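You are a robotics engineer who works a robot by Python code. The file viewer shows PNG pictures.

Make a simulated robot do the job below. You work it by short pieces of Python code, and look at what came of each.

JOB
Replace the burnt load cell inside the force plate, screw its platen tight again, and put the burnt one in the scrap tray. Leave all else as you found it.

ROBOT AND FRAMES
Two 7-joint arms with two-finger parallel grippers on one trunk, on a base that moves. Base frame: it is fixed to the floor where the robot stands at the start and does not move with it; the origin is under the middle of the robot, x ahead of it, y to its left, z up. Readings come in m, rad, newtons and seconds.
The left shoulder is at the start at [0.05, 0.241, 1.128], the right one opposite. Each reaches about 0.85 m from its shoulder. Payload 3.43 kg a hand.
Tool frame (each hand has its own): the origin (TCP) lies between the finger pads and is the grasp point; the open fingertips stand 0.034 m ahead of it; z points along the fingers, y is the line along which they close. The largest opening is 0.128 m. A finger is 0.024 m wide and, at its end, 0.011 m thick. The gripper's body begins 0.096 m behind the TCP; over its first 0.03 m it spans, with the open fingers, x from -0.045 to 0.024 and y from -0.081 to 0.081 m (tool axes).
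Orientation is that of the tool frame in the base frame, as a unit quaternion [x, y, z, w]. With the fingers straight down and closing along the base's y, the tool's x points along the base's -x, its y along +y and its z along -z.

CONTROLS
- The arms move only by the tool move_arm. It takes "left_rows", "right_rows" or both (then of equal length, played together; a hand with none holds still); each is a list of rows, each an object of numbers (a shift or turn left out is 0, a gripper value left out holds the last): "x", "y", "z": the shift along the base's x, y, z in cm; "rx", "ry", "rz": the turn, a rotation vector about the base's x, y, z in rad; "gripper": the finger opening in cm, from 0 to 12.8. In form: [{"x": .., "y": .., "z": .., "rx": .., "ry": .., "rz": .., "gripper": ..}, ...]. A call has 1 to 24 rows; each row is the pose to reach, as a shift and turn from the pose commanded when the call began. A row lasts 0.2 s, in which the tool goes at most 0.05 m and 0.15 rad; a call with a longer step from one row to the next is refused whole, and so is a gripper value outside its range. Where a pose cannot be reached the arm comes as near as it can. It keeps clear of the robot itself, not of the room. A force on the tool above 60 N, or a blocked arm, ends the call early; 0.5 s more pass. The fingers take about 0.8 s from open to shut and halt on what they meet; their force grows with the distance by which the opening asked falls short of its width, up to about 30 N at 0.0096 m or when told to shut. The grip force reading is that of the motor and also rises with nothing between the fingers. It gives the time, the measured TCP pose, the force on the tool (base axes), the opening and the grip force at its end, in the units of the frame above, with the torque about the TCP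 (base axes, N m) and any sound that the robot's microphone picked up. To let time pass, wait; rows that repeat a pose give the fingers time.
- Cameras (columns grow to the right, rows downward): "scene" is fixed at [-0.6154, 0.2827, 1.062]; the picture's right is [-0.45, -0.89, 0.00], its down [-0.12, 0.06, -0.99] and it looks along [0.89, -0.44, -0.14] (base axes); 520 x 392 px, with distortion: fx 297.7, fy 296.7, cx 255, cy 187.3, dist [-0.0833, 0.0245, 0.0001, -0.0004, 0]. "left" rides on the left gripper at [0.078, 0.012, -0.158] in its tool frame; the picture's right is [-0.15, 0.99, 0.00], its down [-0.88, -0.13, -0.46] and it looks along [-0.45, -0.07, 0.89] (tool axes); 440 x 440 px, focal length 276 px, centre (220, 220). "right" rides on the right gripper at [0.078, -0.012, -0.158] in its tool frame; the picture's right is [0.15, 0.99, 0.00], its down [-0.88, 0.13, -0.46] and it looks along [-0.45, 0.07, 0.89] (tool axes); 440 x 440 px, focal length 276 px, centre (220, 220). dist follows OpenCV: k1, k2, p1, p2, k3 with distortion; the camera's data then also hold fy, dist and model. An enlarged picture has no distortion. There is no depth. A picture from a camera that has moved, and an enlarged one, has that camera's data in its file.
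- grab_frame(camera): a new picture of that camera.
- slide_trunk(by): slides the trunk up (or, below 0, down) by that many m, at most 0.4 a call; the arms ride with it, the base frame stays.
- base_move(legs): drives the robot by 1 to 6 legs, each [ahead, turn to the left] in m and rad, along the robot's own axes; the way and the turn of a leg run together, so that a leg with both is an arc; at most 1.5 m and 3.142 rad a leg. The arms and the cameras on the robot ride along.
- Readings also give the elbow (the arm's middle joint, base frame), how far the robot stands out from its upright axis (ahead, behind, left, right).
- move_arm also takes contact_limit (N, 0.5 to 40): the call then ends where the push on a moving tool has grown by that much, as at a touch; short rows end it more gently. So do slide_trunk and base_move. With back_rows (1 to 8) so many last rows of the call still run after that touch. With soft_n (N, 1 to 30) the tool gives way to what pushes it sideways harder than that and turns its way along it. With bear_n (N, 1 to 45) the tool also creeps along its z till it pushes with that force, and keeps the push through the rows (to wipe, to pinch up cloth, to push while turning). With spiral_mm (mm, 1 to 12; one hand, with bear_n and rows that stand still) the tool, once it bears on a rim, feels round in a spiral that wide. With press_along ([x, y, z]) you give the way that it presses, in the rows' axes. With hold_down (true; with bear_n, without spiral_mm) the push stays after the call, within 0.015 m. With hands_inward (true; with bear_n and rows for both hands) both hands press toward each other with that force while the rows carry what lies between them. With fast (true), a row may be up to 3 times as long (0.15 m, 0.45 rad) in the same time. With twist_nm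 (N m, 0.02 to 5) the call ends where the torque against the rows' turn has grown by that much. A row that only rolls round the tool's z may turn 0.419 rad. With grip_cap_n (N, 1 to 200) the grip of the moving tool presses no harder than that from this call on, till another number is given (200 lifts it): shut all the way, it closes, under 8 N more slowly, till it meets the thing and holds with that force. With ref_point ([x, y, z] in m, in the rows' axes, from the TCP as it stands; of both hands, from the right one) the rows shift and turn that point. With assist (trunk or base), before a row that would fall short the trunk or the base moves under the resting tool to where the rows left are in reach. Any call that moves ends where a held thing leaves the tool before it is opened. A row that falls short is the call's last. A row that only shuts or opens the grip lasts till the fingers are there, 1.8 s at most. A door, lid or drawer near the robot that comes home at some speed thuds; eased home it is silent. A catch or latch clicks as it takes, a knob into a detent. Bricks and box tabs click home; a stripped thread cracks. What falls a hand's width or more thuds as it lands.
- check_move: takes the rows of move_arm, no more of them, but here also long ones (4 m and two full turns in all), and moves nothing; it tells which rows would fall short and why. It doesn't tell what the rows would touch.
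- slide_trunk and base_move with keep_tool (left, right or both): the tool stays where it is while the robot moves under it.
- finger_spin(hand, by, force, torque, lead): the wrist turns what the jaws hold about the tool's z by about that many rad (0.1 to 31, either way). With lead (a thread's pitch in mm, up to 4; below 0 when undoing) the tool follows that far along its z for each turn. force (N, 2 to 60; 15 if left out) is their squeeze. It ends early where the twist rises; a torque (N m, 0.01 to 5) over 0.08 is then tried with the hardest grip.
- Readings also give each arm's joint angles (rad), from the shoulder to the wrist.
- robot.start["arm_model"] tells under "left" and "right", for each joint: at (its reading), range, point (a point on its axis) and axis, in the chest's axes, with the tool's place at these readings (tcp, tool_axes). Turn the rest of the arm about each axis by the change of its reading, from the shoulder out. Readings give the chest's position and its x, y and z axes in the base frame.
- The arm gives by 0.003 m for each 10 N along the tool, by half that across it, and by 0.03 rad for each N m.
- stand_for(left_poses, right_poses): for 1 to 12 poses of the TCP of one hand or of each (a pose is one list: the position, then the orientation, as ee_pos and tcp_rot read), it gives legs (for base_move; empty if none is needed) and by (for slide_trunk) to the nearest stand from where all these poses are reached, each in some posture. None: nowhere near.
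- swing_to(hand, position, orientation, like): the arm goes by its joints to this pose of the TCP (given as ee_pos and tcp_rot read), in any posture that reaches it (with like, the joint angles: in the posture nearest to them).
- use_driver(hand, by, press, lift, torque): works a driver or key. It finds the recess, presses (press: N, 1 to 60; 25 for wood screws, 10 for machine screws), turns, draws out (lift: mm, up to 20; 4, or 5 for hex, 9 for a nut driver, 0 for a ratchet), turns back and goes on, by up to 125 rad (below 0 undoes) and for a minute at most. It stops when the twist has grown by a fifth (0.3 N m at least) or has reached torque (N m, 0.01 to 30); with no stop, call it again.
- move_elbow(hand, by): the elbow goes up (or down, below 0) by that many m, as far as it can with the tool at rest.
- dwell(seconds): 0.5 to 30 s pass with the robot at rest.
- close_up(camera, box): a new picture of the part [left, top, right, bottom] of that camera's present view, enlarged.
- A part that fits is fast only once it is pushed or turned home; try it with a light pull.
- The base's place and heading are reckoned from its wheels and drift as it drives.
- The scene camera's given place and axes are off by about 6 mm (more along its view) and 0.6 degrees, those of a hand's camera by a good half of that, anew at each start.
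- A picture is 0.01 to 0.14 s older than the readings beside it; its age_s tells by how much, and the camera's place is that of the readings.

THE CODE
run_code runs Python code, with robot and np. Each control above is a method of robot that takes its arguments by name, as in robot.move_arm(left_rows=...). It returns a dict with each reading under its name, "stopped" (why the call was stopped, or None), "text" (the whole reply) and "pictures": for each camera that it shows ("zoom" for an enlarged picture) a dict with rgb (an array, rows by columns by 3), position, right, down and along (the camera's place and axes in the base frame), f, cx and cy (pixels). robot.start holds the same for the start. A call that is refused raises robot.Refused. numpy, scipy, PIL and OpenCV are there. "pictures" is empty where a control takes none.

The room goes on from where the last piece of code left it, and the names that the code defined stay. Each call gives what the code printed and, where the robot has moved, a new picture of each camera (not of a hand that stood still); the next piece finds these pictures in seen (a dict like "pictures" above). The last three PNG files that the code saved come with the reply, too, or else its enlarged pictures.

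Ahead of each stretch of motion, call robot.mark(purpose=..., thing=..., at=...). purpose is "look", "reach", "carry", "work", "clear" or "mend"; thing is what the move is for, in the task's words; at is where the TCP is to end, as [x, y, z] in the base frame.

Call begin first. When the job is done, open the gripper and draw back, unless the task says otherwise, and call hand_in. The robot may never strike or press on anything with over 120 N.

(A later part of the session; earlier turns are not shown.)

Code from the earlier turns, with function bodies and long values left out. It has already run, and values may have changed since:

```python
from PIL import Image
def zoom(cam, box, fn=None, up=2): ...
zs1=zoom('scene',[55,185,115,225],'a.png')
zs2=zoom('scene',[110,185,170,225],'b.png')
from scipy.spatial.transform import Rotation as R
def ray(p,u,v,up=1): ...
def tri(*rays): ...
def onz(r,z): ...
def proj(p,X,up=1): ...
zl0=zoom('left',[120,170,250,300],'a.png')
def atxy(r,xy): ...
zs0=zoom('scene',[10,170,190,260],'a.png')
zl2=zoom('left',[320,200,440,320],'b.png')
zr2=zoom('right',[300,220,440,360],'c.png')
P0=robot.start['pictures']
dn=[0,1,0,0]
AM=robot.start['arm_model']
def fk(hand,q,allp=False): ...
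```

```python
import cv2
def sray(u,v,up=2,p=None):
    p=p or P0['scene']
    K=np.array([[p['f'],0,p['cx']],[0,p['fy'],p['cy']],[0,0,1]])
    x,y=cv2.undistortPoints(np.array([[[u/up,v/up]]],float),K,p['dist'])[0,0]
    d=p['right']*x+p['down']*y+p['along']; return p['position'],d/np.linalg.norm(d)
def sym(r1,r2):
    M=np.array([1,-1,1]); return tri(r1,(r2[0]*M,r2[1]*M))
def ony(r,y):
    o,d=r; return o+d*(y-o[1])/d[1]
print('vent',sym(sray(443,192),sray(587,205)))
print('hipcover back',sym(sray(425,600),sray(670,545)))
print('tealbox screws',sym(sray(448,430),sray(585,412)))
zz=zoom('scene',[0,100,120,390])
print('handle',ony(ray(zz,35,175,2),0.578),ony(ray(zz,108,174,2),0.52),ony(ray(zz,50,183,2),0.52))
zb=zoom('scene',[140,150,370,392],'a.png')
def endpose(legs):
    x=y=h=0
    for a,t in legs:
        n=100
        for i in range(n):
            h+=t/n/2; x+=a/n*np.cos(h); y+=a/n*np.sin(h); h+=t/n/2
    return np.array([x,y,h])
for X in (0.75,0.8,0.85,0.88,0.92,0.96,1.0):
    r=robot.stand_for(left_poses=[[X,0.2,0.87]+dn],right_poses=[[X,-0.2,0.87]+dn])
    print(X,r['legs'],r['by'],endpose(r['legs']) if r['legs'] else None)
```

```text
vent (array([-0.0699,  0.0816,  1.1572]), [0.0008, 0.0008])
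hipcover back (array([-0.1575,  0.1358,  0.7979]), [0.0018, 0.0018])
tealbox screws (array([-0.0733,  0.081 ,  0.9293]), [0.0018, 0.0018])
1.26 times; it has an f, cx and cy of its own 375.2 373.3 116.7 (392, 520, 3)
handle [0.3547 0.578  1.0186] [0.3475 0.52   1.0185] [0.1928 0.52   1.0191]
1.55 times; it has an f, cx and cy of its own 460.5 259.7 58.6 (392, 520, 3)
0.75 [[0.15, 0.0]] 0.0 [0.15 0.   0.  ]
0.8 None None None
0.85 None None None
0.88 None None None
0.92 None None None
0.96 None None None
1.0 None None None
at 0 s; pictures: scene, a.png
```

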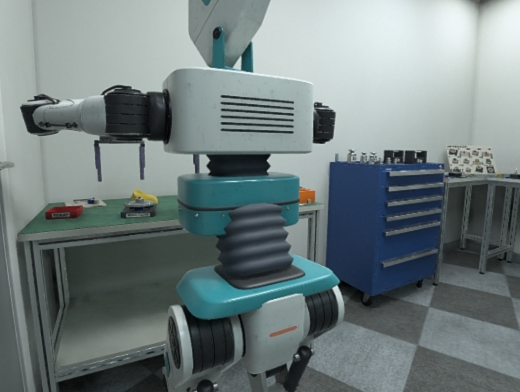

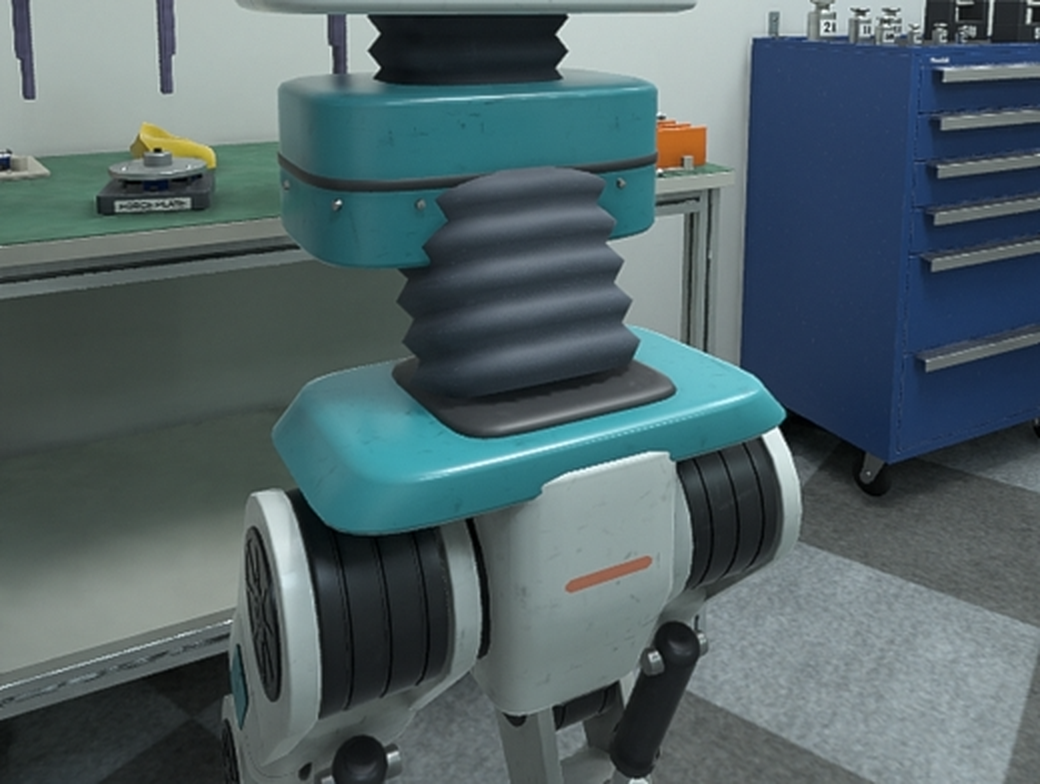

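```python
from scipy.optimize import least_squares
def Rz(a): return R.from_rotvec([0,0,a]).as_matrix()
def Ry(a): return R.from_rotvec([0,a,0]).as_matrix()
def Rx(a): return R.from_rotvec([a,0,0]).as_matrix()
D=np.radians
DOWN=R.from_quat([0,1,0,0]).as_matrix()
def fkw(hand,q,base,zc=1.128):
    P,A,pts=fk(hand,q,True); Rb=Rz(base[2]); o=np.array([base[0],base[1],zc])
    return Rb@P+o,Rb@A,[Rb@p+o for p in pts]
def jac(hand,q,base,zc):
    P,A,_=fkw(hand,q,base,zc); J=np.zeros((6,7))
    for i in range(7):
        q2=np.array(q,float); q2[i]+=1e-5
        P2,A2,_=fkw(hand,q2,base,zc); J[:3,i]=(P2-P)/1e-5; J[3:,i]=R.from_matrix(A2@A.T).as_rotvec()/1e-5
    return J
def ik(hand,P,A,q0,base,zc=1.128,it=30):
    q=np.array(q0,float); rg=np.array(AM[hand]['range']); lo=rg[:,0]+0.03; hi=rg[:,1]-0.03
    for k in range(it):
        p,a,_=fkw(hand,q,base,zc); e=np.r_[P-p,0.3*R.from_matrix(A@a.T).as_rotvec()]
        if np.linalg.norm(e)<2e-4: break
        J=jac(hand,q,base,zc); J[3:]*=0.3
        for _ in range(3):
            dq=J.T@np.linalg.solve(J@J.T+1e-4*np.eye(6),e)
            bad=((q>=hi)&(dq>0))|((q<=lo)&(dq<0))
            if not bad.any(): break
            J[:,bad]=0
        dq*=min(1,0.3/max(1e-9,abs(dq).max())); q=np.clip(q+dq,lo,hi)
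    return q,np.linalg.norm(e)
def follow(hand,q,poses,base,zc=1.128,n=8,verbose=True):
    for name,P,A in poses:
        p,a,_=fkw(hand,q,base,zc); rv=R.from_matrix(A@a.T).as_rotvec(); my=-9; me=0
        for s in np.linspace(0,1,n+1)[1:]:
            q,e=ik(hand,p+(np.array(P)-p)*s,R.from_rotvec(rv*s).as_matrix()@a,q,base,zc)
            el=fkw(hand,q,base,zc)[2][3]; my=max(my,el[1]); me=max(me,e)
        if verbose: print(name,'q',q.round(2),'elbow',el.round(3),'maxy',round(my,3),'err',round(me,4),round(e,4))
    return q
AK=Ry(-D(30))@Rz(D(90))@DOWN
print(AK)
rv=R.from_matrix(AK@DOWN.T).as_rotvec()
r=robot.check_move(left_rows=[dict(x=20,y=15,z=0,rx=rv[0],ry=rv[1],rz=rv[2])]); print(r)
r=robot.check_move(left_rows=[dict(x=45,y=15,z=-14,rx=rv[0],ry=rv[1],rz=rv[2])]); print(r)
qk=list(R.from_matrix(AK).as_quat())
r=robot.stand_for(left_poses=[[0.97,0.41,0.843]+qk],right_poses=[[0.624,0.177,0.89]+dn]); print(r['legs'],r['by'],endpose(r['legs']) if r['legs'] else None)
r=robot.stand_for(left_poses=[[0.97,0.41,0.843]+qk]); print(r['legs'],r['by'],endpose(r['legs']) if r['legs'] else None)
```

```text
[[-0.    -0.866  0.5  ]
 [-1.     0.     0.   ]
 [-0.    -0.5   -0.866]]
{'stopped': None, 'text': 'every row is in reach', 'every row is in reach': '', 'pictures': {}}
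{'stopped': None, 'text': 'left hand would fall short: row 1 (row 1: the arm is stretched; short by 0.29 m and 0.942 rad; no clear posture reaches the last pose from here; it does with the base 0.3 m ahead and 0.0 to the left; with assist the robot looks for a place from which the rows are in reach)', 'left hand would fall short': 'row 1 (row 1: the arm is stretched; short by 0.29 m and 0.942 rad; no clear posture reaches the last pose from here; it does with the base 0.3 m ahead and 0.0 to the left; with assist the robot looks for a place from which the rows are in reach)', 'pictures': {}}
None None None
[[0.0, 0.983], [0.2704, 0.0], [0.0, -2.03]] 0.0 [ 0.1499  0.225  -1.047 ]
at 0 s; pictures: scene
```

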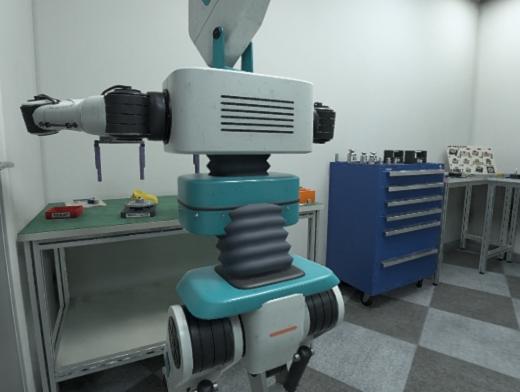

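```python
def selfmotion(hand,P,A,base,zc,seeds=12,seed=0):
    rng=np.random.default_rng(seed); rg=np.array(AM[hand]['range']); out=[]
    for k in range(seeds):
        q0=np.array(AM[hand]['at'])+rng.normal(size=7)*np.array([.7,.5,.7,.4,.9,.5,2]); q0=np.clip(q0,rg[:,0],rg[:,1])
        q,e=ik(hand,np.array(P),A,q0,base,zc,it=40)
        if e<1e-3: out.append((q,fkw(hand,q,base,zc)[2][3],np.minimum(q-rg[:,0],rg[:,1]-q).min()))
    return sorted(out,key=lambda t:t[1][2])
S=np.array([0.624,0.177,0.865])
tip_t=np.array([0.065,0,0.027])+0.03*np.array([0,-0.866,0.5])
def crank(psi):
    A=Rz(D(psi))@Ry(D(90))@AK; return S-A@tip_t,A
import time
t0=time.time()
for base,zc in (((0.19,0.0,-0.25),1.128),((0.19,0.0,-0.25),1.22)):
  for psi in (45,75,105,135,165,195,225):
    P,A=crank(psi); sol=selfmotion('left',P,A,base,zc,seeds=6)
    print(base,zc,psi,'wrist',(P-0.236*A[:,2]).round(3))
    for q,el,m in sol: print('    ',q.round(2),el.round(2),round(m,2))
print(time.time()-t0)
```

```text
(0.19, 0.0, -0.25) 1.128 45 wrist [0.739 0.384 1.026]
     [ 0.67  1.21 -0.7   1.46 -0.85  1.9  -0.24] [0.45 0.48 1.04] 0.1
     [ 1.39  1.3  -1.67  1.46 -0.63  1.74 -0.43] [0.47 0.48 1.11] 0.27
     [ 1.7   1.28 -2.07  1.46 -0.54  1.69 -0.51] [0.47 0.48 1.13] 0.32
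     [ 2.02  1.18 -2.54  1.46 -0.39  1.62 -0.64] [0.49 0.46 1.17] 0.03
(0.19, 0.0, -0.25) 1.128 75 wrist [0.62  0.414 1.026]
     [ 2.23  1.76 -2.47  1.89 -0.69  1.31 -0.07] [0.35 0.53 1.09] 0.1
     [ 1.67  1.69 -1.99  1.89 -0.58  1.24 -0.17] [0.36 0.53 1.12] 0.57
     [ 1.5   1.69 -1.84  1.89 -0.56  1.23 -0.19] [0.36 0.53 1.12] 0.62
     [ 0.5   1.71 -0.94  1.9  -0.43  1.17 -0.31] [0.37 0.52 1.16] 0.62
     [ 1.84  0.02  2.15  1.89  1.24  1.97 -1.78] [0.6  0.17 1.2 ] 0.04
(0.19, 0.0, -0.25) 1.128 105 wrist [0.502 0.38  1.026]
     [ 1.88  2.09 -2.18  2.33 -0.95  0.8   0.35] [0.24 0.52 1.08] 0.18
     [ 1.66  2.03 -2.05  2.33 -0.82  0.7   0.23] [0.25 0.53 1.11] 0.18
     [ 1.07  1.96 -1.62  2.33 -0.43  0.55 -0.12] [0.29 0.53 1.17] 0.18
     [ 1.94  0.03  2.22  2.33  1.55  1.88 -1.75] [0.59 0.17 1.23] 0.13
(0.19, 0.0, -0.25) 1.128 135 wrist [0.417 0.292 1.026]
(0.19, 0.0, -0.25) 1.128 165 wrist [0.387 0.173 1.026]
(0.19, 0.0, -0.25) 1.128 195 wrist [0.421 0.055 1.026]
(0.19, 0.0, -0.25) 1.128 225 wrist [ 0.509 -0.03   1.026]
     [ 1.84  0.23 -2.19  2.08 -1.9   1.97 -1.86] [0.6 0.2 1.2] 0.04
     [ 1.88  0.19 -2.23  2.08 -1.87  1.92 -1.84] [0.6  0.19 1.21] 0.09
     [ 1.99  0.11 -2.33  2.08 -1.78  1.78 -1.81] [0.58 0.17 1.24] 0.22
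     [ 2.2  -0.14 -2.53  2.08 -1.59  1.45 -1.77] [0.53 0.11 1.29] 0.04
     [ 2.2  -0.14 -2.53  2.08 -1.59  1.45 -1.77] [0.53 0.11 1.29] 0.04
(0.19, 0.0, -0.25) 1.22 45 wrist [0.739 0.384 1.026]
     [ 0.56  1.09 -0.74  1.31 -1.    1.85 -0.43] [0.46 0.46 1.1 ] 0.16
     [ 1.24  1.19 -1.76  1.31 -0.64  1.62 -0.64] [0.49 0.46 1.17] 0.38
     [ 1.53  1.14 -2.2   1.31 -0.48  1.56 -0.75] [0.51 0.45 1.2 ] 0.37
     [ 1.6   1.12 -2.3   1.31 -0.43  1.54 -0.78] [0.51 0.45 1.21] 0.26
(0.19, 0.0, -0.25) 1.22 75 wrist [0.62  0.414 1.026]
     [ 0.31  1.53 -0.92  1.75 -0.51  1.1  -0.44] [0.39 0.52 1.2 ] 0.76
     [ 1.34  1.54 -1.98  1.75 -0.46  1.08 -0.48] [0.4  0.51 1.21] 0.59
     [ 1.66  1.53 -2.31  1.75 -0.44  1.08 -0.5 ] [0.4  0.51 1.21] 0.25
     [ 1.58  0.06  2.23  1.75  1.43  1.93 -1.81] [0.61 0.18 1.21] 0.07
     [ 1.81  1.52 -2.47  1.75 -0.43  1.07 -0.51] [0.4  0.51 1.21] 0.09
(0.19, 0.0, -0.25) 1.22 105 wrist [0.502 0.38  1.026]
     [ 1.68  1.84 -2.41  2.16 -0.55  0.5  -0.25] [0.31 0.53 1.2 ] 0.15
     [ 1.64  1.83 -2.38  2.16 -0.52  0.49 -0.28] [0.31 0.53 1.2 ] 0.18
     [ 1.07  1.75 -1.91  2.16 -0.15  0.44 -0.6 ] [0.34 0.53 1.23] 0.35
(0.19, 0.0, -0.25) 1.22 135 wrist [0.417 0.292 1.026]
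     [ 1.43  1.66 -2.5   2.47 -0.92 -0.5   0.28] [0.36 0.53 1.21] 0.04
(0.19, 0.0, -0.25) 1.22 165 wrist [0.387 0.173 1.026]
(0.19, 0.0, -0.25) 1.22 195 wrist [0.421 0.055 1.026]
     [ 1.57  0.26 -2.43  2.31 -2.58  1.98 -1.9 ] [0.61 0.21 1.2 ] 0.03
     [ 1.63  0.18 -2.49  2.31 -2.5   1.92 -1.81] [0.61 0.19 1.22] 0.08
     [ 1.67  0.12 -2.53  2.31 -2.45  1.87 -1.74] [0.6  0.17 1.24] 0.03
     [ 1.68  0.12 -2.53  2.31 -2.45  1.87 -1.75] [0.6  0.17 1.24] 0.03
(0.19, 0.0, -0.25) 1.22 225 wrist [ 0.509 -0.03   1.026]
     [ 1.55  0.21 -2.23  1.93 -2.13  1.98 -1.83] [0.61 0.19 1.2 ] 0.03
     [ 1.59  0.18 -2.27  1.93 -2.09  1.93 -1.8 ] [0.61 0.18 1.21] 0.07
     [ 1.79 -0.03 -2.49  1.93 -1.87  1.67 -1.69] [0.59 0.13 1.27] 0.07
     [ 1.81 -0.07 -2.53  1.93 -1.83  1.62 -1.67] [0.58 0.12 1.28] 0.04
     [ 1.82 -0.07 -2.54  1.93 -1.83  1.61 -1.67] [0.58 0.11 1.28] 0.03
3.416041135787964
at 0 s; pictures: none, as the robot has not moved
```

```python
ST=dict(robot.start)
def upd(r,show=True):
    for k,v in r.items():
        if k not in('pictures',): ST[k]=v
    if show: print(r['text'])
    return r
def meas(h): return np.array(ST[h+'_ee_pos'],float),R.from_quat(ST[h+'_tcp_rot']).as_matrix()
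CMD={h:meas(h) for h in('left','right')}
def mkrow(h,P,A,g=None):
    p,a=CMD[h]; d=(np.array(P)-p)*100; rv=R.from_matrix(A@a.T).as_rotvec()
    row=dict(x=float(d[0]),y=float(d[1]),z=float(d[2]),rx=float(rv[0]),ry=float(rv[1]),rz=float(rv[2]))
    if g is not None: row['gripper']=float(g)
    return row
def path(h,wps,n=None,step=0.035,astep=0.12,smooth=True):
    # wps: list of (P,A); returns eased, corner-rounded pose list
    ps=[CMD[h]]+[(np.array(P,float),A) for P,A in wps]
    L=[max(np.linalg.norm(b[0]-a[0])/step,np.linalg.norm(R.from_matrix(b[1]@a[1].T).as_rotvec())/astep,1e-6) for a,b in zip(ps,ps[1:])]
    T=sum(L); c=np.r_[0,np.cumsum(L)]
    if n is None: n=int(np.ceil(T))+(1 if T>1 else 0)
    w=np.ones(n)
    if n>2: w[0]=0.55; w[-1]=0.45
    out=[]
    for s in np.cumsum(w)/w.sum()*T:
        i=min(np.searchsorted(c,s-1e-9)-1,len(L)-1); i=max(i,0); f=(s-c[i])/L[i]; a,b=ps[i],ps[i+1]
        out.append((a[0]+(b[0]-a[0])*f,R.from_rotvec(R.from_matrix(b[1]@a[1].T).as_rotvec()*f).as_matrix()@a[1]))
    return out
def brief(r,hs):
    print('t',r.get('clock'),'stopped:',r['stopped'])
    for h in hs:
        p,a=meas(h)
        print(' ',h,'pos',p,'dcmd mm',((p-CMD[h][0])*1000).round(1),'drot deg',np.degrees(R.from_matrix(a@CMD[h][1].T).as_rotvec()).round(2),'F',ST[h+'_force'],'T',ST[h+'_ft_torque'],'open',ST[h+'_opening'],ST[h+'_grasp_force'],'\n     q',ST[h+'_joint angles'],'elbow',ST[h+'_elbow'])
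    print('  out',ST['stands out'],'chest',ST['chest position'],'base',ST['robot x, y, heading'])
    known=('clock','left_','right_','trunk travel','robot x','stands out','chest ')
    for l in r['text'].split('\n'):
        if not l.startswith(known) or 'mean' in l: print('  >>',l)
def play(left=None,right=None,gl=None,gr=None,check=True,**kw):
    args={}; n=max(len(left or []),len(right or []))
    for h,ps,g in(('left',left,gl),('right',right,gr)):
        if ps:
            ps=list(ps)+[ps[-1]]*(n-len(ps))
            gs=g if isinstance(g,(list,np.ndarray)) else [g]*n
            args[h+'_rows']=[mkrow(h,P,A,gg) for (P,A),gg in zip(ps,gs)]
    if check:
        c=robot.check_move(**args)
        if 'every row is in reach' not in c['text']: raise RuntimeError(c['text'])
    r=upd(robot.move_arm(**args,**kw),False)
    hs=[]
    for h,ps in(('left',left),('right',right)):
        if ps:
            hs.append(h); CMD[h]=ps[-1]
    brief(r,hs)
    if r['stopped'] or 'bear_n' in kw or 'soft_n' in kw:
        for h in hs: CMD[h]=meas(h)
    return r
def shot(cam,fn=None,up=2):
    p=robot.grab_frame(camera=cam)['pictures'][cam]
    if fn:
        im=Image.fromarray(p['rgb']); im.resize((im.width*up,im.height*up),Image.LANCZOS).save(fn)
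    return p
def zoomat(cam,X,half,fn=None,up=2):
    p=shot(cam); u,v=proj(p,X); H,W=p['rgb'].shape[:2]
    u=float(np.clip(u,half,W-half)); v=float(np.clip(v,half,H-half))
    return zoom(cam,[round(u-half),round(v-half),round(u-half)+2*half,round(v-half)+2*half],fn,up)
q=follow('left',ST['left_joint angles'],[('half',[0.74,0.29,0.965],AK)],(0,0,0))
robot.mark(purpose='reach',thing='hex key',at=[0.97,0.41,0.845])
r=play(left=path('left',[([0.74,0.29,0.965],AK)]))
zk1=zoomat('left',[0.97,0.40,0.81],65,'a.png')
```

```text
half q [ 1.54  0.48 -1.31  0.82 -1.93  1.23 -1.23] elbow [0.334 0.366 1.125] maxy 0.43 err 0.0001 0.0001
t 3.5 stopped: None
  left pos [0.7406 0.2889 0.9657] dcmd mm [ 0.6 -1.1  0.7] drot deg [ 0.06 -0.1   0.1 ] F [-0.7, -0.5, -0.4] T [-0.01, -0.04, 0.0] open 0.1277 0.0 
     q [1.541, 0.475, -1.307, 0.819, -1.934, 1.237, -1.229] elbow [0.3377, 0.3692, 1.1228]
  out [0.823, 0.28, 0.43, 0.418] chest [-0.0001, 0.0009, 1.128] base [-0.0003, -0.0003, 0.001]
  >> left joints allow a turn about the tool's z of: [1.745, -4.363]
3.38 times; it has an f, cx and cy of its own 934.8 433.2 230.2 (440, 440, 3)
at 4 s; pictures: scene, left, a.png
```

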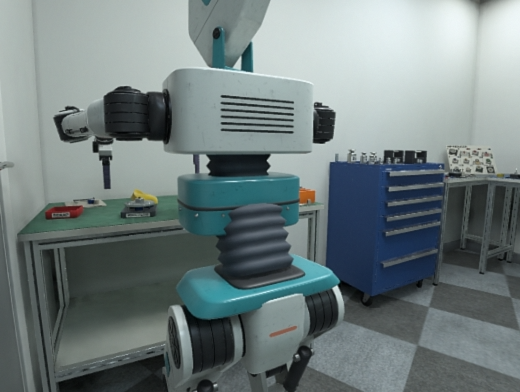

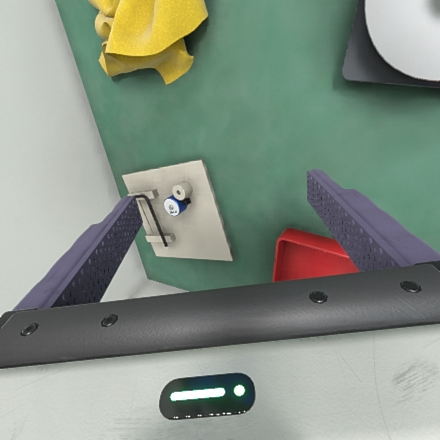

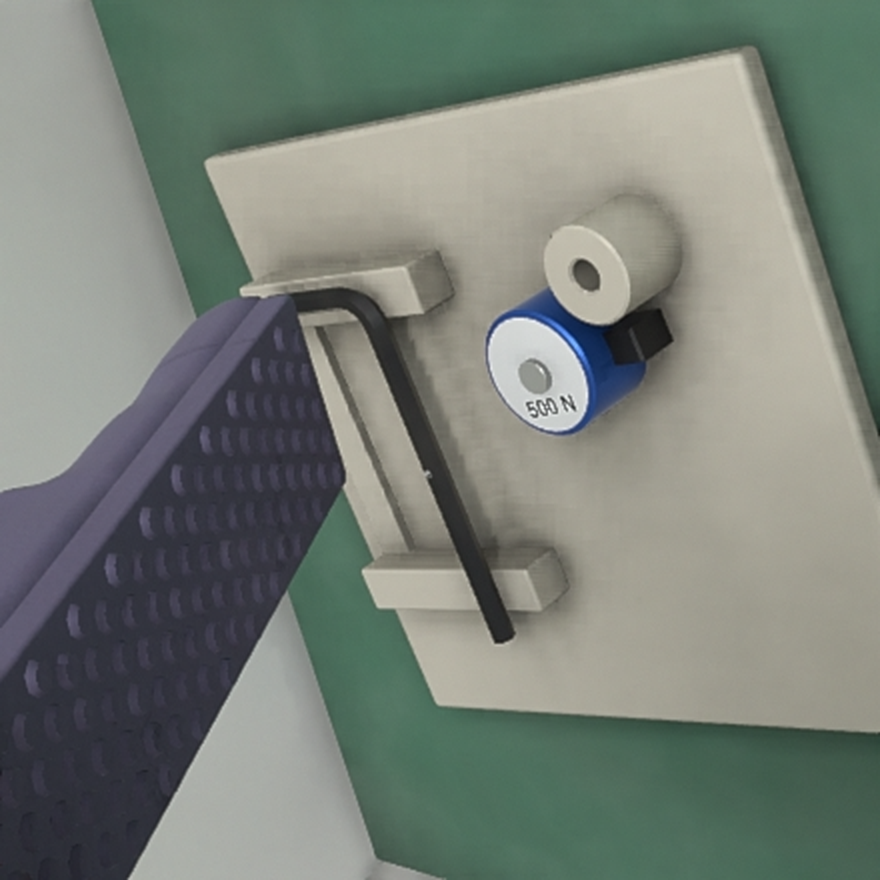

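```python
zs3=zoom('scene',[78,193,106,211])
print('cell button',tri(ray(zs3,492,302,2),ray(zk1,533,377,2)))
print('stand hole',tri(ray(zs3,665,321,2),ray(zk1,585,274,2)))
print('key end',tri(ray(zs1,322,313,2),ray(zk1,505,640,2)))
print('board FR top',tri(ray(zs1,890,380,2),ray(zk1,743,50,2)))
print('board BR top',tri(ray(zs1,793,296,2),ray(zk1,205,161,2)))
print('board BL top',tri(ray(zs1,176,348,2),ray(zk1,437,705,2)))
print('rail L front top',tri(ray(zs1,375,322,2),ray(zk1,535,590,2)))
print('rail L front bottom',tri(ray(zs1,377,365,2),ray(zk1,562,568,2)))
zk1b=zoom('left',[125,180,200,255],'a.png')
zk1c=zoom('left',[330,0,440,110],'b.png')
zk1d=zoom('left',[260,190,380,310],'c.png')
for z in (0.815,0.82):
  for n,uv in dict(end=(505,640),mid=(435,470),nearbend=(378,328),short=(300,302),short2=(345,297)).items(): print(n,onz(ray(zk1,*uv,2),z))
```

```text
14.04 times; it has an f, cx and cy of its own 4179.7 2603.8 -16.8 (392, 520, 3)
cell button (array([0.9209, 0.371 , 0.8237]), [0.0002, 0.0002])
stand hole (array([0.9009, 0.3459, 0.8218]), [0.0003, 0.0003])
key end (array([0.9583, 0.4502, 0.8174]), [0.001, 0.001])
board FR top (array([0.8665, 0.3056, 0.8008]), [0.0008, 0.0008])
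board BR top (array([1.0369, 0.3344, 0.7998]), [0.0003, 0.0003])
board BL top (array([1.0091, 0.492 , 0.8021]), [0.0008, 0.0008])
rail L front top (array([0.9465, 0.4358, 0.815 ]), [0.0001, 0.0001])
rail L front bottom (array([0.948 , 0.4366, 0.8027]), [0.0004, 0.0004])
5.87 times; it has an f, cx and cy of its own 1620.3 557.3 234.7 (440, 440, 3)
4.00 times; it has an f, cx and cy of its own 1104.7 -440.0 880.0 (440, 440, 3)
3.67 times; it has an f, cx and cy of its own 1012.7 -146.7 110.0 (440, 440, 3)
end [0.9617 0.4536 0.815 ]
mid [0.9694 0.4056 0.815 ]
nearbend [0.975  0.3682 0.815 ]
short [0.9993 0.3635 0.815 ]
short2 [0.9831 0.3609 0.815 ]
end [0.9562 0.4493 0.82  ]
mid [0.9638 0.4022 0.82  ]
nearbend [0.9692 0.3654 0.82  ]
short [0.9931 0.3608 0.82  ]
short2 [0.9772 0.3583 0.82  ]
at 4 s; pictures: a.png, b.png, c.png
```

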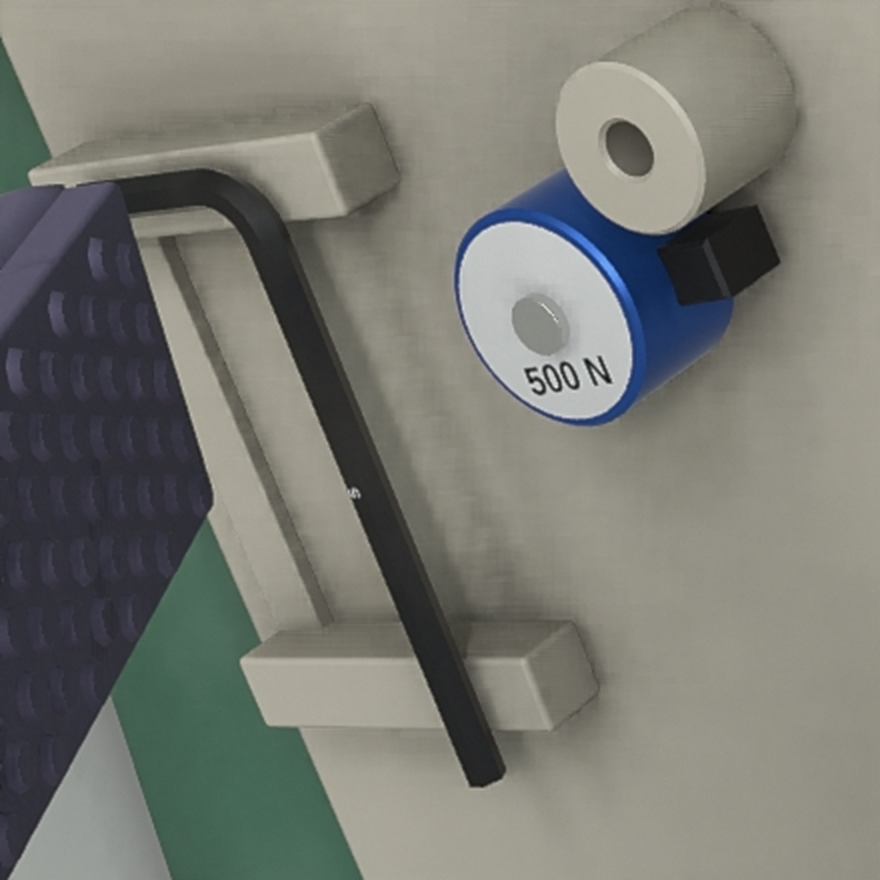

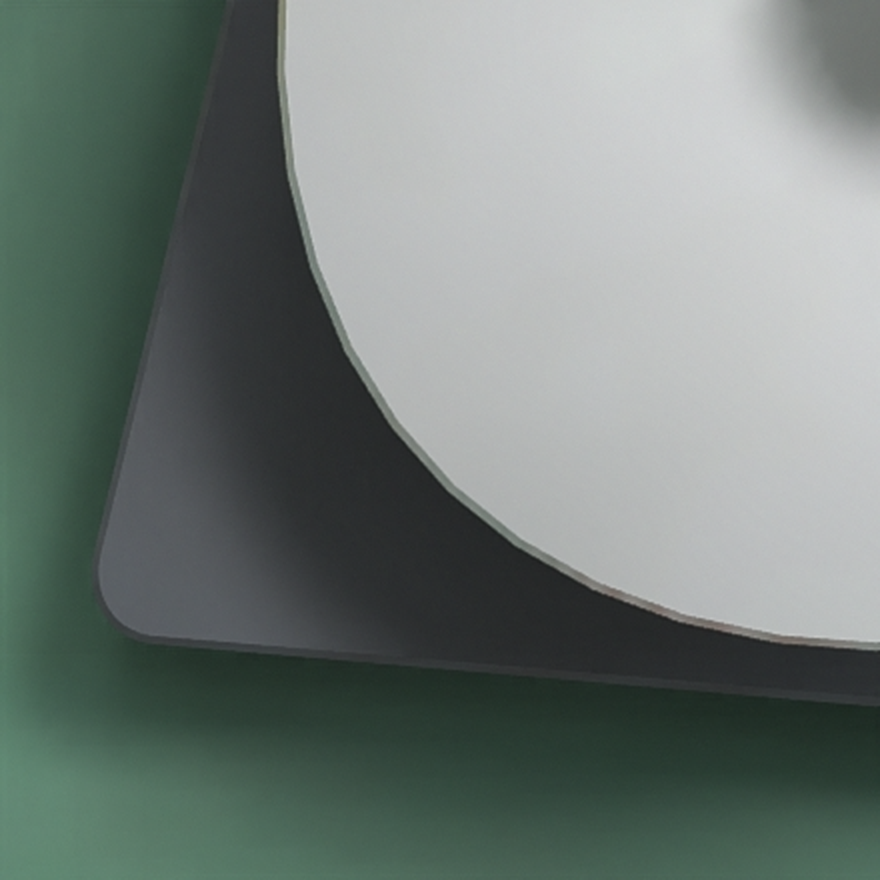

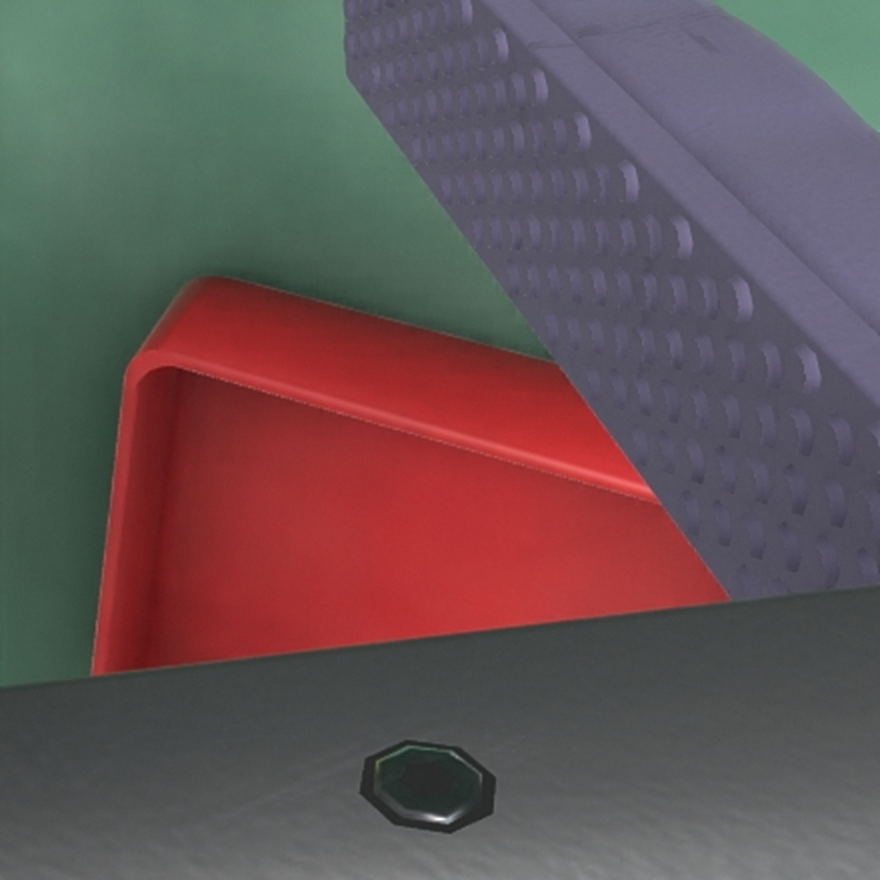

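```python
B=(0.175,-0.04,-0.45)
AKg=Rz(D(9))@AK
G=np.array([0.9645,0.4155,0.8175]); PK=G-0.026*AKg[:,2]
tip_t=np.array([0.058,0,0.026])+0.031*np.array([0,-0.866,0.5])
def downaz(az): return Rz(D(az-180))@DOWN   # tool x toward azimuth az
def tilt(A,az,t): return R.from_rotvec(-D(t)*np.array([-np.sin(D(az)),np.cos(D(az)),0])).as_matrix()@A
for zc in (1.128,):
    q=np.array(ST['left_joint angles'])
    for s in np.linspace(0,1,7)[1:]:
        b=endpose([[0.181*s,-0.45*s]]); q,e=ik('left',*CMD['left'],q,b,zc); print(b,fkw('left',q,b,zc)[2][3],q.round(2))
    ASp=tilt(downaz(-150),30,12)
    q=follow('left',q,[('key',PK,AKg),('lift',PK+[-0.03,0,0.08],AKg),('cr60',*crank(60)),('cr110',*crank(110)),('up',crank(110)[0]+[0,0,0.04],crank(110)[1]),('key',PK,AKg),
      ('screw',S+[0,0,0.028],downaz(-150)),('burnt',[0.648,0.203,0.85],downaz(-290+180)),('tray',[0.72,0.45,0.84],downaz(-110)),('spare',[0.915,0.368,0.843],ASp),
      ],B,zc)
    q=follow('left',q,[('spare2',[0.915,0.368,0.843],tilt(downaz(-60),30,12)),('spare2',[0.915,0.368,0.843],tilt(downaz(30),30,12)),('pocket',[0.648,0.203,0.85],Rz(D(-141))@tilt(downaz(30),30,12))],B,zc)
    for az in (45,60,75):
        AR=tilt(downaz(az),az,65); PR=np.array([0.624,0.177,0.840])-0.02*AR[:,2]
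        mid=tilt(downaz(az+55),az,30)
        qr=follow('right',ST['right_joint angles'],[('mid',[0.56,-0.12,0.95],mid),('pre',PR-0.1*AR[:,2],AR),('grip',PR,AR),('away',PR+[0,-0.17,0.06],AR)],B,zc)
```

```text
[ 0.0301 -0.0011 -0.075 ] [0.3527 0.4131 1.1171] [ 1.5   0.75 -1.31  1.19 -1.95  1.29 -1.06]
[ 0.0601 -0.0045 -0.15  ] [0.3685 0.4424 1.115 ] [ 1.47  0.98 -1.29  1.45 -1.95  1.33 -0.95]
[ 0.0897 -0.0101 -0.225 ] [0.3801 0.461  1.1173] [ 1.44  1.21 -1.28  1.67 -1.93  1.34 -0.88]
[ 0.1189 -0.018  -0.3   ] [0.3859 0.4708 1.1245] [ 1.41  1.44 -1.27  1.86 -1.9   1.33 -0.83]
[ 0.1473 -0.028  -0.375 ] [0.3844 0.4714 1.1362] [ 1.39  1.68 -1.27  2.01 -1.85  1.28 -0.82]
[ 0.175 -0.04  -0.45 ] [0.3755 0.4611 1.1494] [ 1.39  1.93 -1.29  2.14 -1.8   1.22 -0.85]
key q [ 1.27  1.3  -1.46  0.87 -1.62  0.87 -1.36] elbow [0.54  0.378 1.1  ] maxy 0.458 err 0.0002 0.0002
lift q [ 1.42  1.47 -1.41  1.13 -1.74  1.07 -1.26] elbow [0.505 0.409 1.123] maxy 0.409 err 0.0 0.0
cr60 q [ 1.26  1.8  -1.66  1.62 -0.53  1.59 -0.48] elbow [0.414 0.453 1.142] maxy 0.453 err 0.0001 0.0
cr110 q [ 1.25  2.35 -1.87  2.28 -0.37  0.7  -0.26] elbow [0.251 0.451 1.187] maxy 0.464 err 0.0 0.0
up q [ 1.2   2.42 -1.71  2.33 -0.34  0.76 -0.16] elbow [0.235 0.442 1.206] maxy 0.45 err 0.0001 0.0001
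key q [ 1.    1.28 -1.04  0.87 -1.78  0.94 -1.37] elbow [0.537 0.377 1.08 ] maxy 0.458 err 0.0002 0.0
screw q [ 0.94  1.63 -0.96  2.25 -1.55  1.54 -1.54] elbow [0.465 0.432 1.138] maxy 0.44 err 0.0001 0.0001
burnt q [ 0.87  1.64 -1.05  2.14 -1.63  1.4  -0.96] elbow [0.462 0.434 1.139] maxy 0.434 err 0.0002 0.0002
tray q [ 0.84  1.78 -1.2   1.38 -1.36  1.26 -1.87] elbow [0.432 0.445 1.164] maxy 0.447 err 0.0 0.0
spare q [ 1.16  1.11 -1.    0.76 -1.95  1.4  -2.57] elbow [0.572 0.337 1.077] maxy 0.44 err 0.0001 0.0001
spare2 q [ 1.12  1.1  -0.9   0.76 -2.01  1.42 -1.01] elbow [0.572 0.335 1.072] maxy 0.336 err 0.0002 0.0002
spare2 q [ 1.07  1.08 -0.79  0.76 -2.08  1.45  0.55] elbow [0.572 0.332 1.065] maxy 0.334 err 0.0002 0.0002
pocket q [ 0.55  1.76 -0.83  2.03 -1.34  1.18 -1.22] elbow [0.449 0.437 1.171] maxy 0.437 err 0.0001 0.0001
mid q [ 1.49  0.3  -1.41  1.97 -1.81  1.26 -0.51] elbow [ 0.355 -0.475  1.107] maxy -0.475 err 0.0 0.0
pre q [ 1.03 -0.04 -1.64  1.89 -2.83  0.87  0.89] elbow [ 0.367 -0.365  0.968] maxy -0.359 err 0.0361 0.0361
grip q [ 0.95 -0.28 -1.65  1.42 -2.83  0.66  0.79] elbow [ 0.373 -0.289  0.955] maxy -0.289 err 0.034 0.034
away q [ 1.11  0.19 -1.55  1.91 -2.71  0.68  0.77] elbow [ 0.347 -0.435  0.992] maxy -0.308 err 0.0 0.0
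mid q [ 1.46  0.31 -1.37  1.89 -1.66  1.24 -0.89] elbow [ 0.352 -0.477  1.098] maxy -0.477 err 0.0 0.0
pre q [ 0.83  0.01 -1.38  1.79 -2.44  0.72  0.16] elbow [ 0.331 -0.363  0.921] maxy -0.363 err 0.0 0.0
grip q [ 0.82 -0.27 -1.46  1.35 -2.41  0.55  0.06] elbow [ 0.354 -0.281  0.929] maxy -0.281 err 0.0 0.0
away q [ 1.01  0.21 -1.36  1.76 -2.02  0.6  -0.09] elbow [ 0.332 -0.435  0.969] maxy -0.302 err 0.0 0.0
mid q [ 1.43  0.29 -1.34  1.77 -1.51  1.29 -1.27] elbow [ 0.356 -0.471  1.091] maxy -0.471 err 0.0 0.0
pre q [ 0.99 -0.01 -1.37  1.52 -1.67  0.66 -0.56] elbow [ 0.359 -0.373  0.96 ] maxy -0.373 err 0.0 0.0
grip q [ 0.91 -0.31 -1.42  1.13 -1.64  0.59 -0.73] elbow [ 0.372 -0.278  0.953] maxy -0.278 err 0.0 0.0
away q [ 1.01  0.14 -1.25  1.53 -1.47  0.79 -0.76] elbow [ 0.343 -0.417  0.968] maxy -0.299 err 0.0 0.0
at 4 s; pictures: none, as the robot has not moved
```

```python
robot.mark(purpose='reach',thing='hex key',at=[float(v) for v in PK])
r=upd(robot.base_move(legs=[[0.18,-0.40]],keep_tool='left'))
CMD={h:meas(h) for h in('left','right')}
```

```text
clock: 8.0
left_ee_pos: [0.7351, 0.2967, 0.9653]
left_tcp_rot: [0.687, -0.679, 0.18, -0.185]
left_force: [0.2, -0.2, -0.5]
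left_ft_torque: [-0.02, 0.03, 0.02]
left_opening: 0.1277
left_grasp_force: 0.0
left_joint angles: [1.426, 1.812, -1.306, 2.121, -1.831, 1.271, -0.813]
left_elbow: [0.3771, 0.4745, 1.1417]
right_ee_pos: [0.5416, -0.2724, 0.9935]
right_tcp_rot: [0.196, 0.981, 0.002, 0.0]
right_force: [-0.3, 0.7, 0.2]
right_ft_torque: [-0.01, -0.02, -0.01]
right_opening: 0.1278
right_grasp_force: 0.0
right_joint angles: [1.677, 0.445, -1.382, 1.723, -1.435, 1.784, -1.836]
right_elbow: [0.3473, -0.4906, 1.1648]
trunk travel left (down, up): [-0.299, 0.102]
robot x, y, heading: [0.1704, -0.0333, -0.388]
stands out: [0.479, 0.28, 0.605, 0.419]
chest position: [0.172, -0.0334, 1.1281]
chest axes: [[0.9243, -0.3818, -0.0001], [0.3818, 0.9243, 0.0], [0.0001, -0.0001, 1.0]]
at 8 s; pictures: scene, right, left
```

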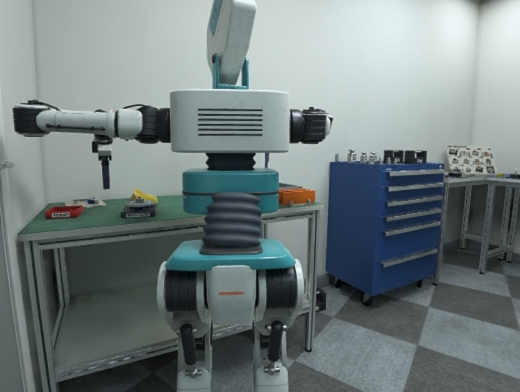

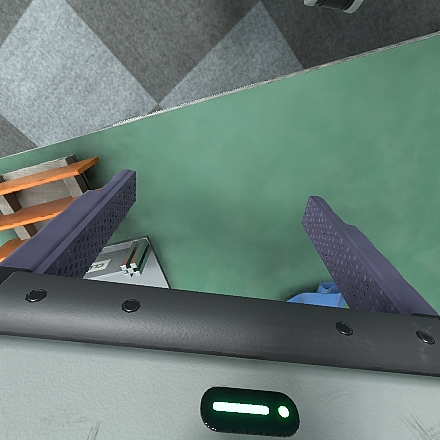

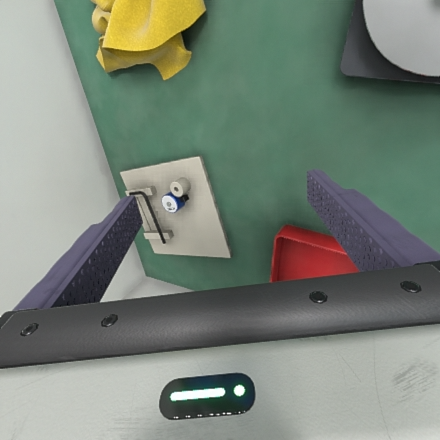

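```python
_zoom=zoom
def zoom(cam,box,fn=None,up=2):
    r=robot.close_up(camera=cam, box=[int(b) for b in box]); p=r['pictures']['zoom']
    if fn:
        im=Image.fromarray(p['rgb']); im.resize((im.width*up,im.height*up),Image.LANCZOS).save(fn)
    p['cam']=cam; p['box']=box
    if cam!='scene': p['tcp']=meas(cam); p['open']=ST[cam+'_opening']; p['cmd']=CMD[cam]; p['q']=ST[cam+'_joint angles']
    return p
zk2=zoom('left',[120,172,200,252],'a.png')
zf1=zoom('left',[100,170,174,244],'b.png')
zf2=zoom('left',[285,150,359,224],'c.png')
def intool(p):
    P,A=p['tcp']; o=dict(p); o['position']=A.T@(p['position']-P)
    for k in('right','down','along'): o[k]=A.T@p[k]
    return o
t1=intool(zf1); t2=intool(zf2)
print({k:t1[k] for k in('position','right','down','along')})
for x in(0.012,-0.012):
    print(proj(t1,[x,-0.06385,0.034],2),proj(t2,[x,0.06385,0.034],2))
print(robot.check_move(left_rows=[mkrow('left',PK,AKg)])['text'])
print(robot.check_move(left_rows=[mkrow('left',PK+[0.02,0,0],AKg)])['text'])
print(robot.check_move(left_rows=[mkrow('left',PK+[0.06,0,0],AKg)])['text'])
print(robot.check_move(left_rows=[mkrow('left',PK+[0.06,-0.3,0],AKg)])['text'])
```

```text
{'position': array([ 0.0767,  0.0136, -0.159 ]), 'right': array([-0.1486,  0.9889,  0.0016]), 'down': array([-0.8806, -0.1316, -0.4551]), 'along': array([-0.4498, -0.0692,  0.8905])}
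[365.8977 266.4439] [218.5176 210.0129]
[472.6107 602.4667] [223.3607 575.5358]
every row is in reach
every row is in reach
left hand would fall short: row 1 (row 1: the arm is stretched; short by 0.022 m and 0.017 rad; no clear posture reaches the last pose from here; it does with the base 0.1 m ahead and 0.0 to the left; it does with the tool turned by [0.087, -0.524, 0.0] rad about the base axes; with assist the robot looks for a place from which the rows are in reach)
every row is in reach
at 8 s; pictures: scene, a.png, b.png, c.png
```

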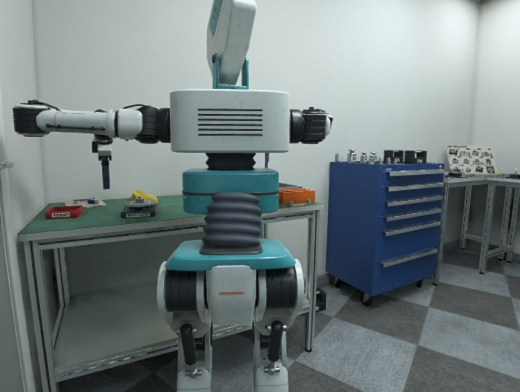

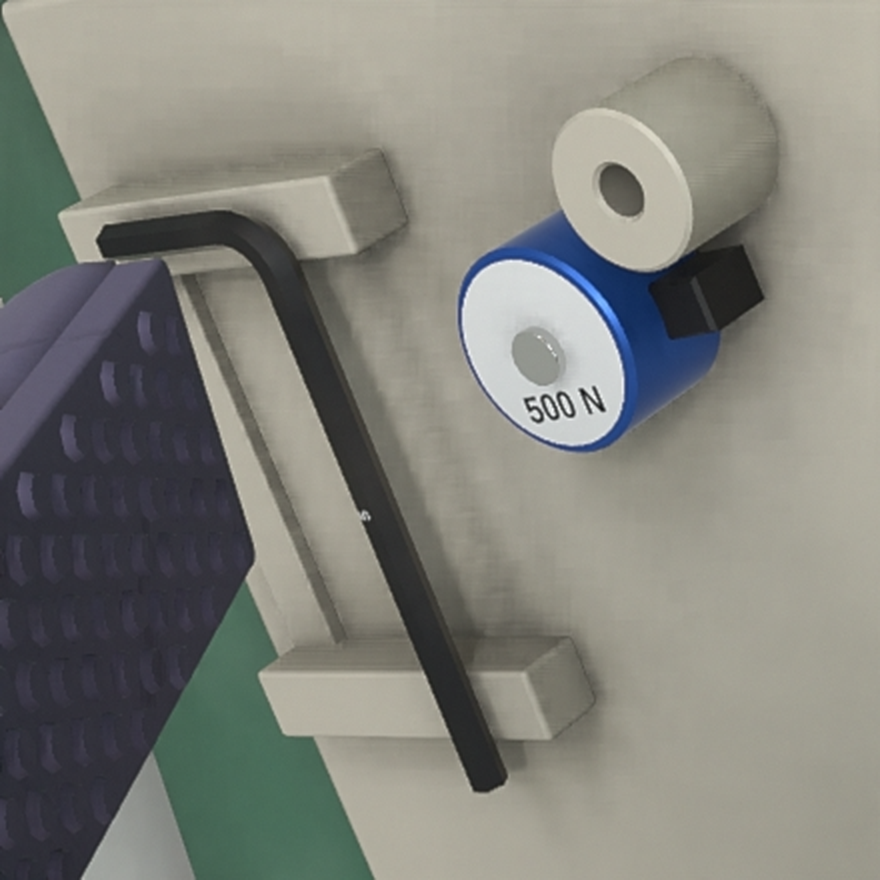

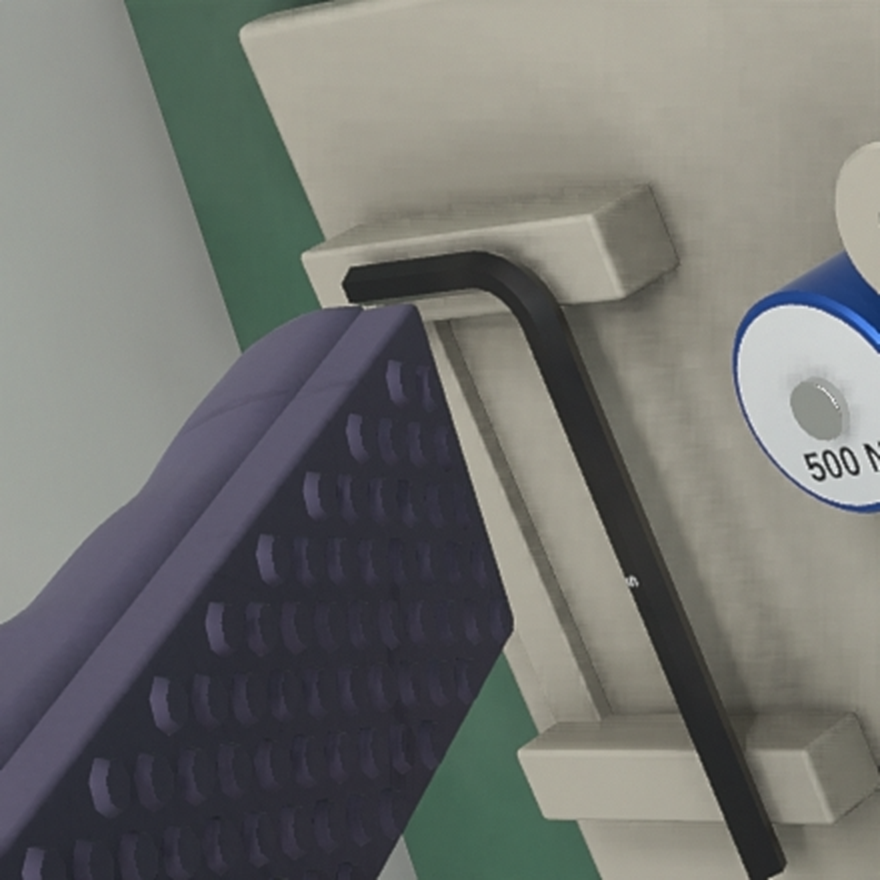

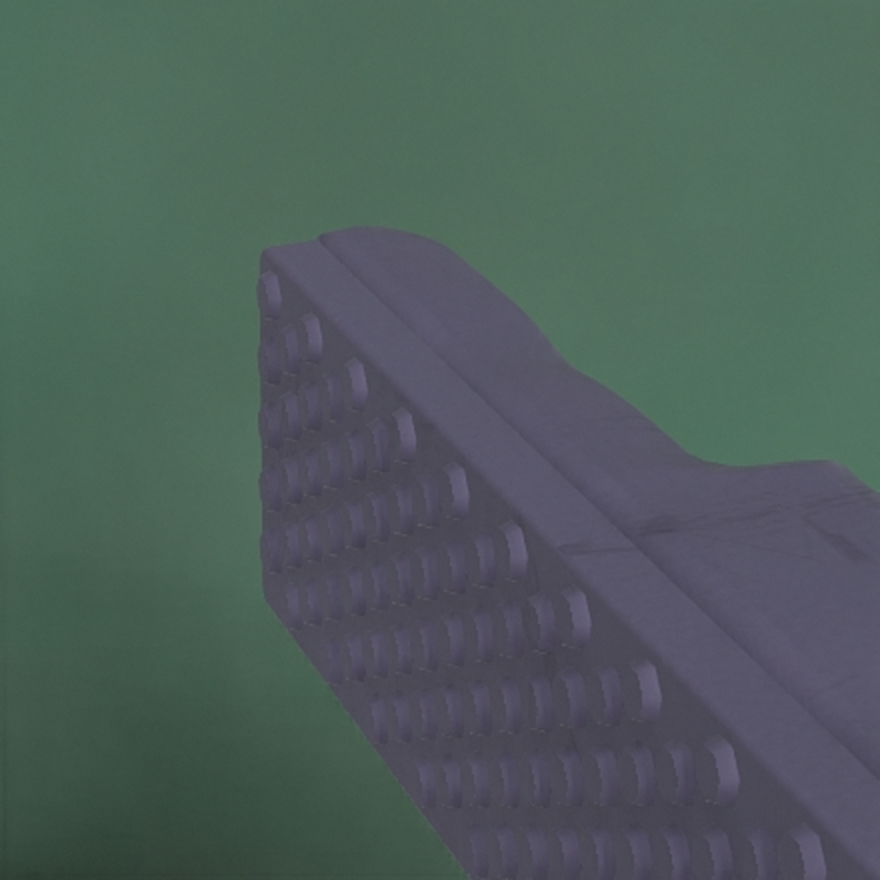

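```python
print(onz(ray(zk2,617,189,2),0.8218),onz(ray(zk2,535,357,2),0.8237),onz(ray(zk2,490,786,2),0.8175),onz(ray(zk2,103,240,2),0.8175))
print(onz(ray(zk1b,626,149,2),0.8218),onz(ray(zk1b,537,325,2),0.8237),onz(ray(zk1b,488,780,2),0.8175))
q=follow('left',ST['left_joint angles'],[('pre',PK-0.05*AKg[:,2],AKg)],(0.171,-0.0333,-0.39))
ps=path('left',[(PK-0.05*AKg[:,2],AKg)])
r=play(left=ps,gl=list(np.linspace(12.0,3.0,len(ps))))
zk3=zoomat('left',[0.965,0.40,0.8175],70,'a.png')
zk3b=zoomat('left',[0.912,0.36,0.82],40,'b.png')
zf3=zoom('left',[180,155,260,235],'c.png')
```

```text
[0.8959 0.3495 0.8218] [0.9153 0.3743 0.8237] [0.953  0.4542 0.8175] [1.0022 0.3672 0.8175]
[0.9013 0.3466 0.8218] [0.921  0.3713 0.8237] [0.9589 0.4513 0.8175]
pre q [ 1.34  1.31 -1.4   1.04 -1.76  1.   -1.24] elbow [0.511 0.406 1.109] maxy 0.471 err 0.0 0.0
t 10.1 stopped: None
  left pos [0.9247 0.4103 0.8824] dcmd mm [-2.3  0.7 -0.9] drot deg [-0.02 -0.08 -0.11] F [-0.6, -0.3, 0.7] T [0.03, 0.03, 0.03] open 0.0296 0.1 
     q [1.297, 1.321, -1.342, 1.058, -1.772, 1.004, -1.243] elbow [0.5105, 0.4064, 1.1075]
  out [0.567, 0.28, 0.727, 0.419] chest [0.1719, -0.0334, 1.1281] base [0.1704, -0.0333, -0.388]
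  >> left joints allow a turn about the tool's z of: [1.745, -4.189]
at 10 s; pictures: scene, left, a.png, b.png, c.png
```

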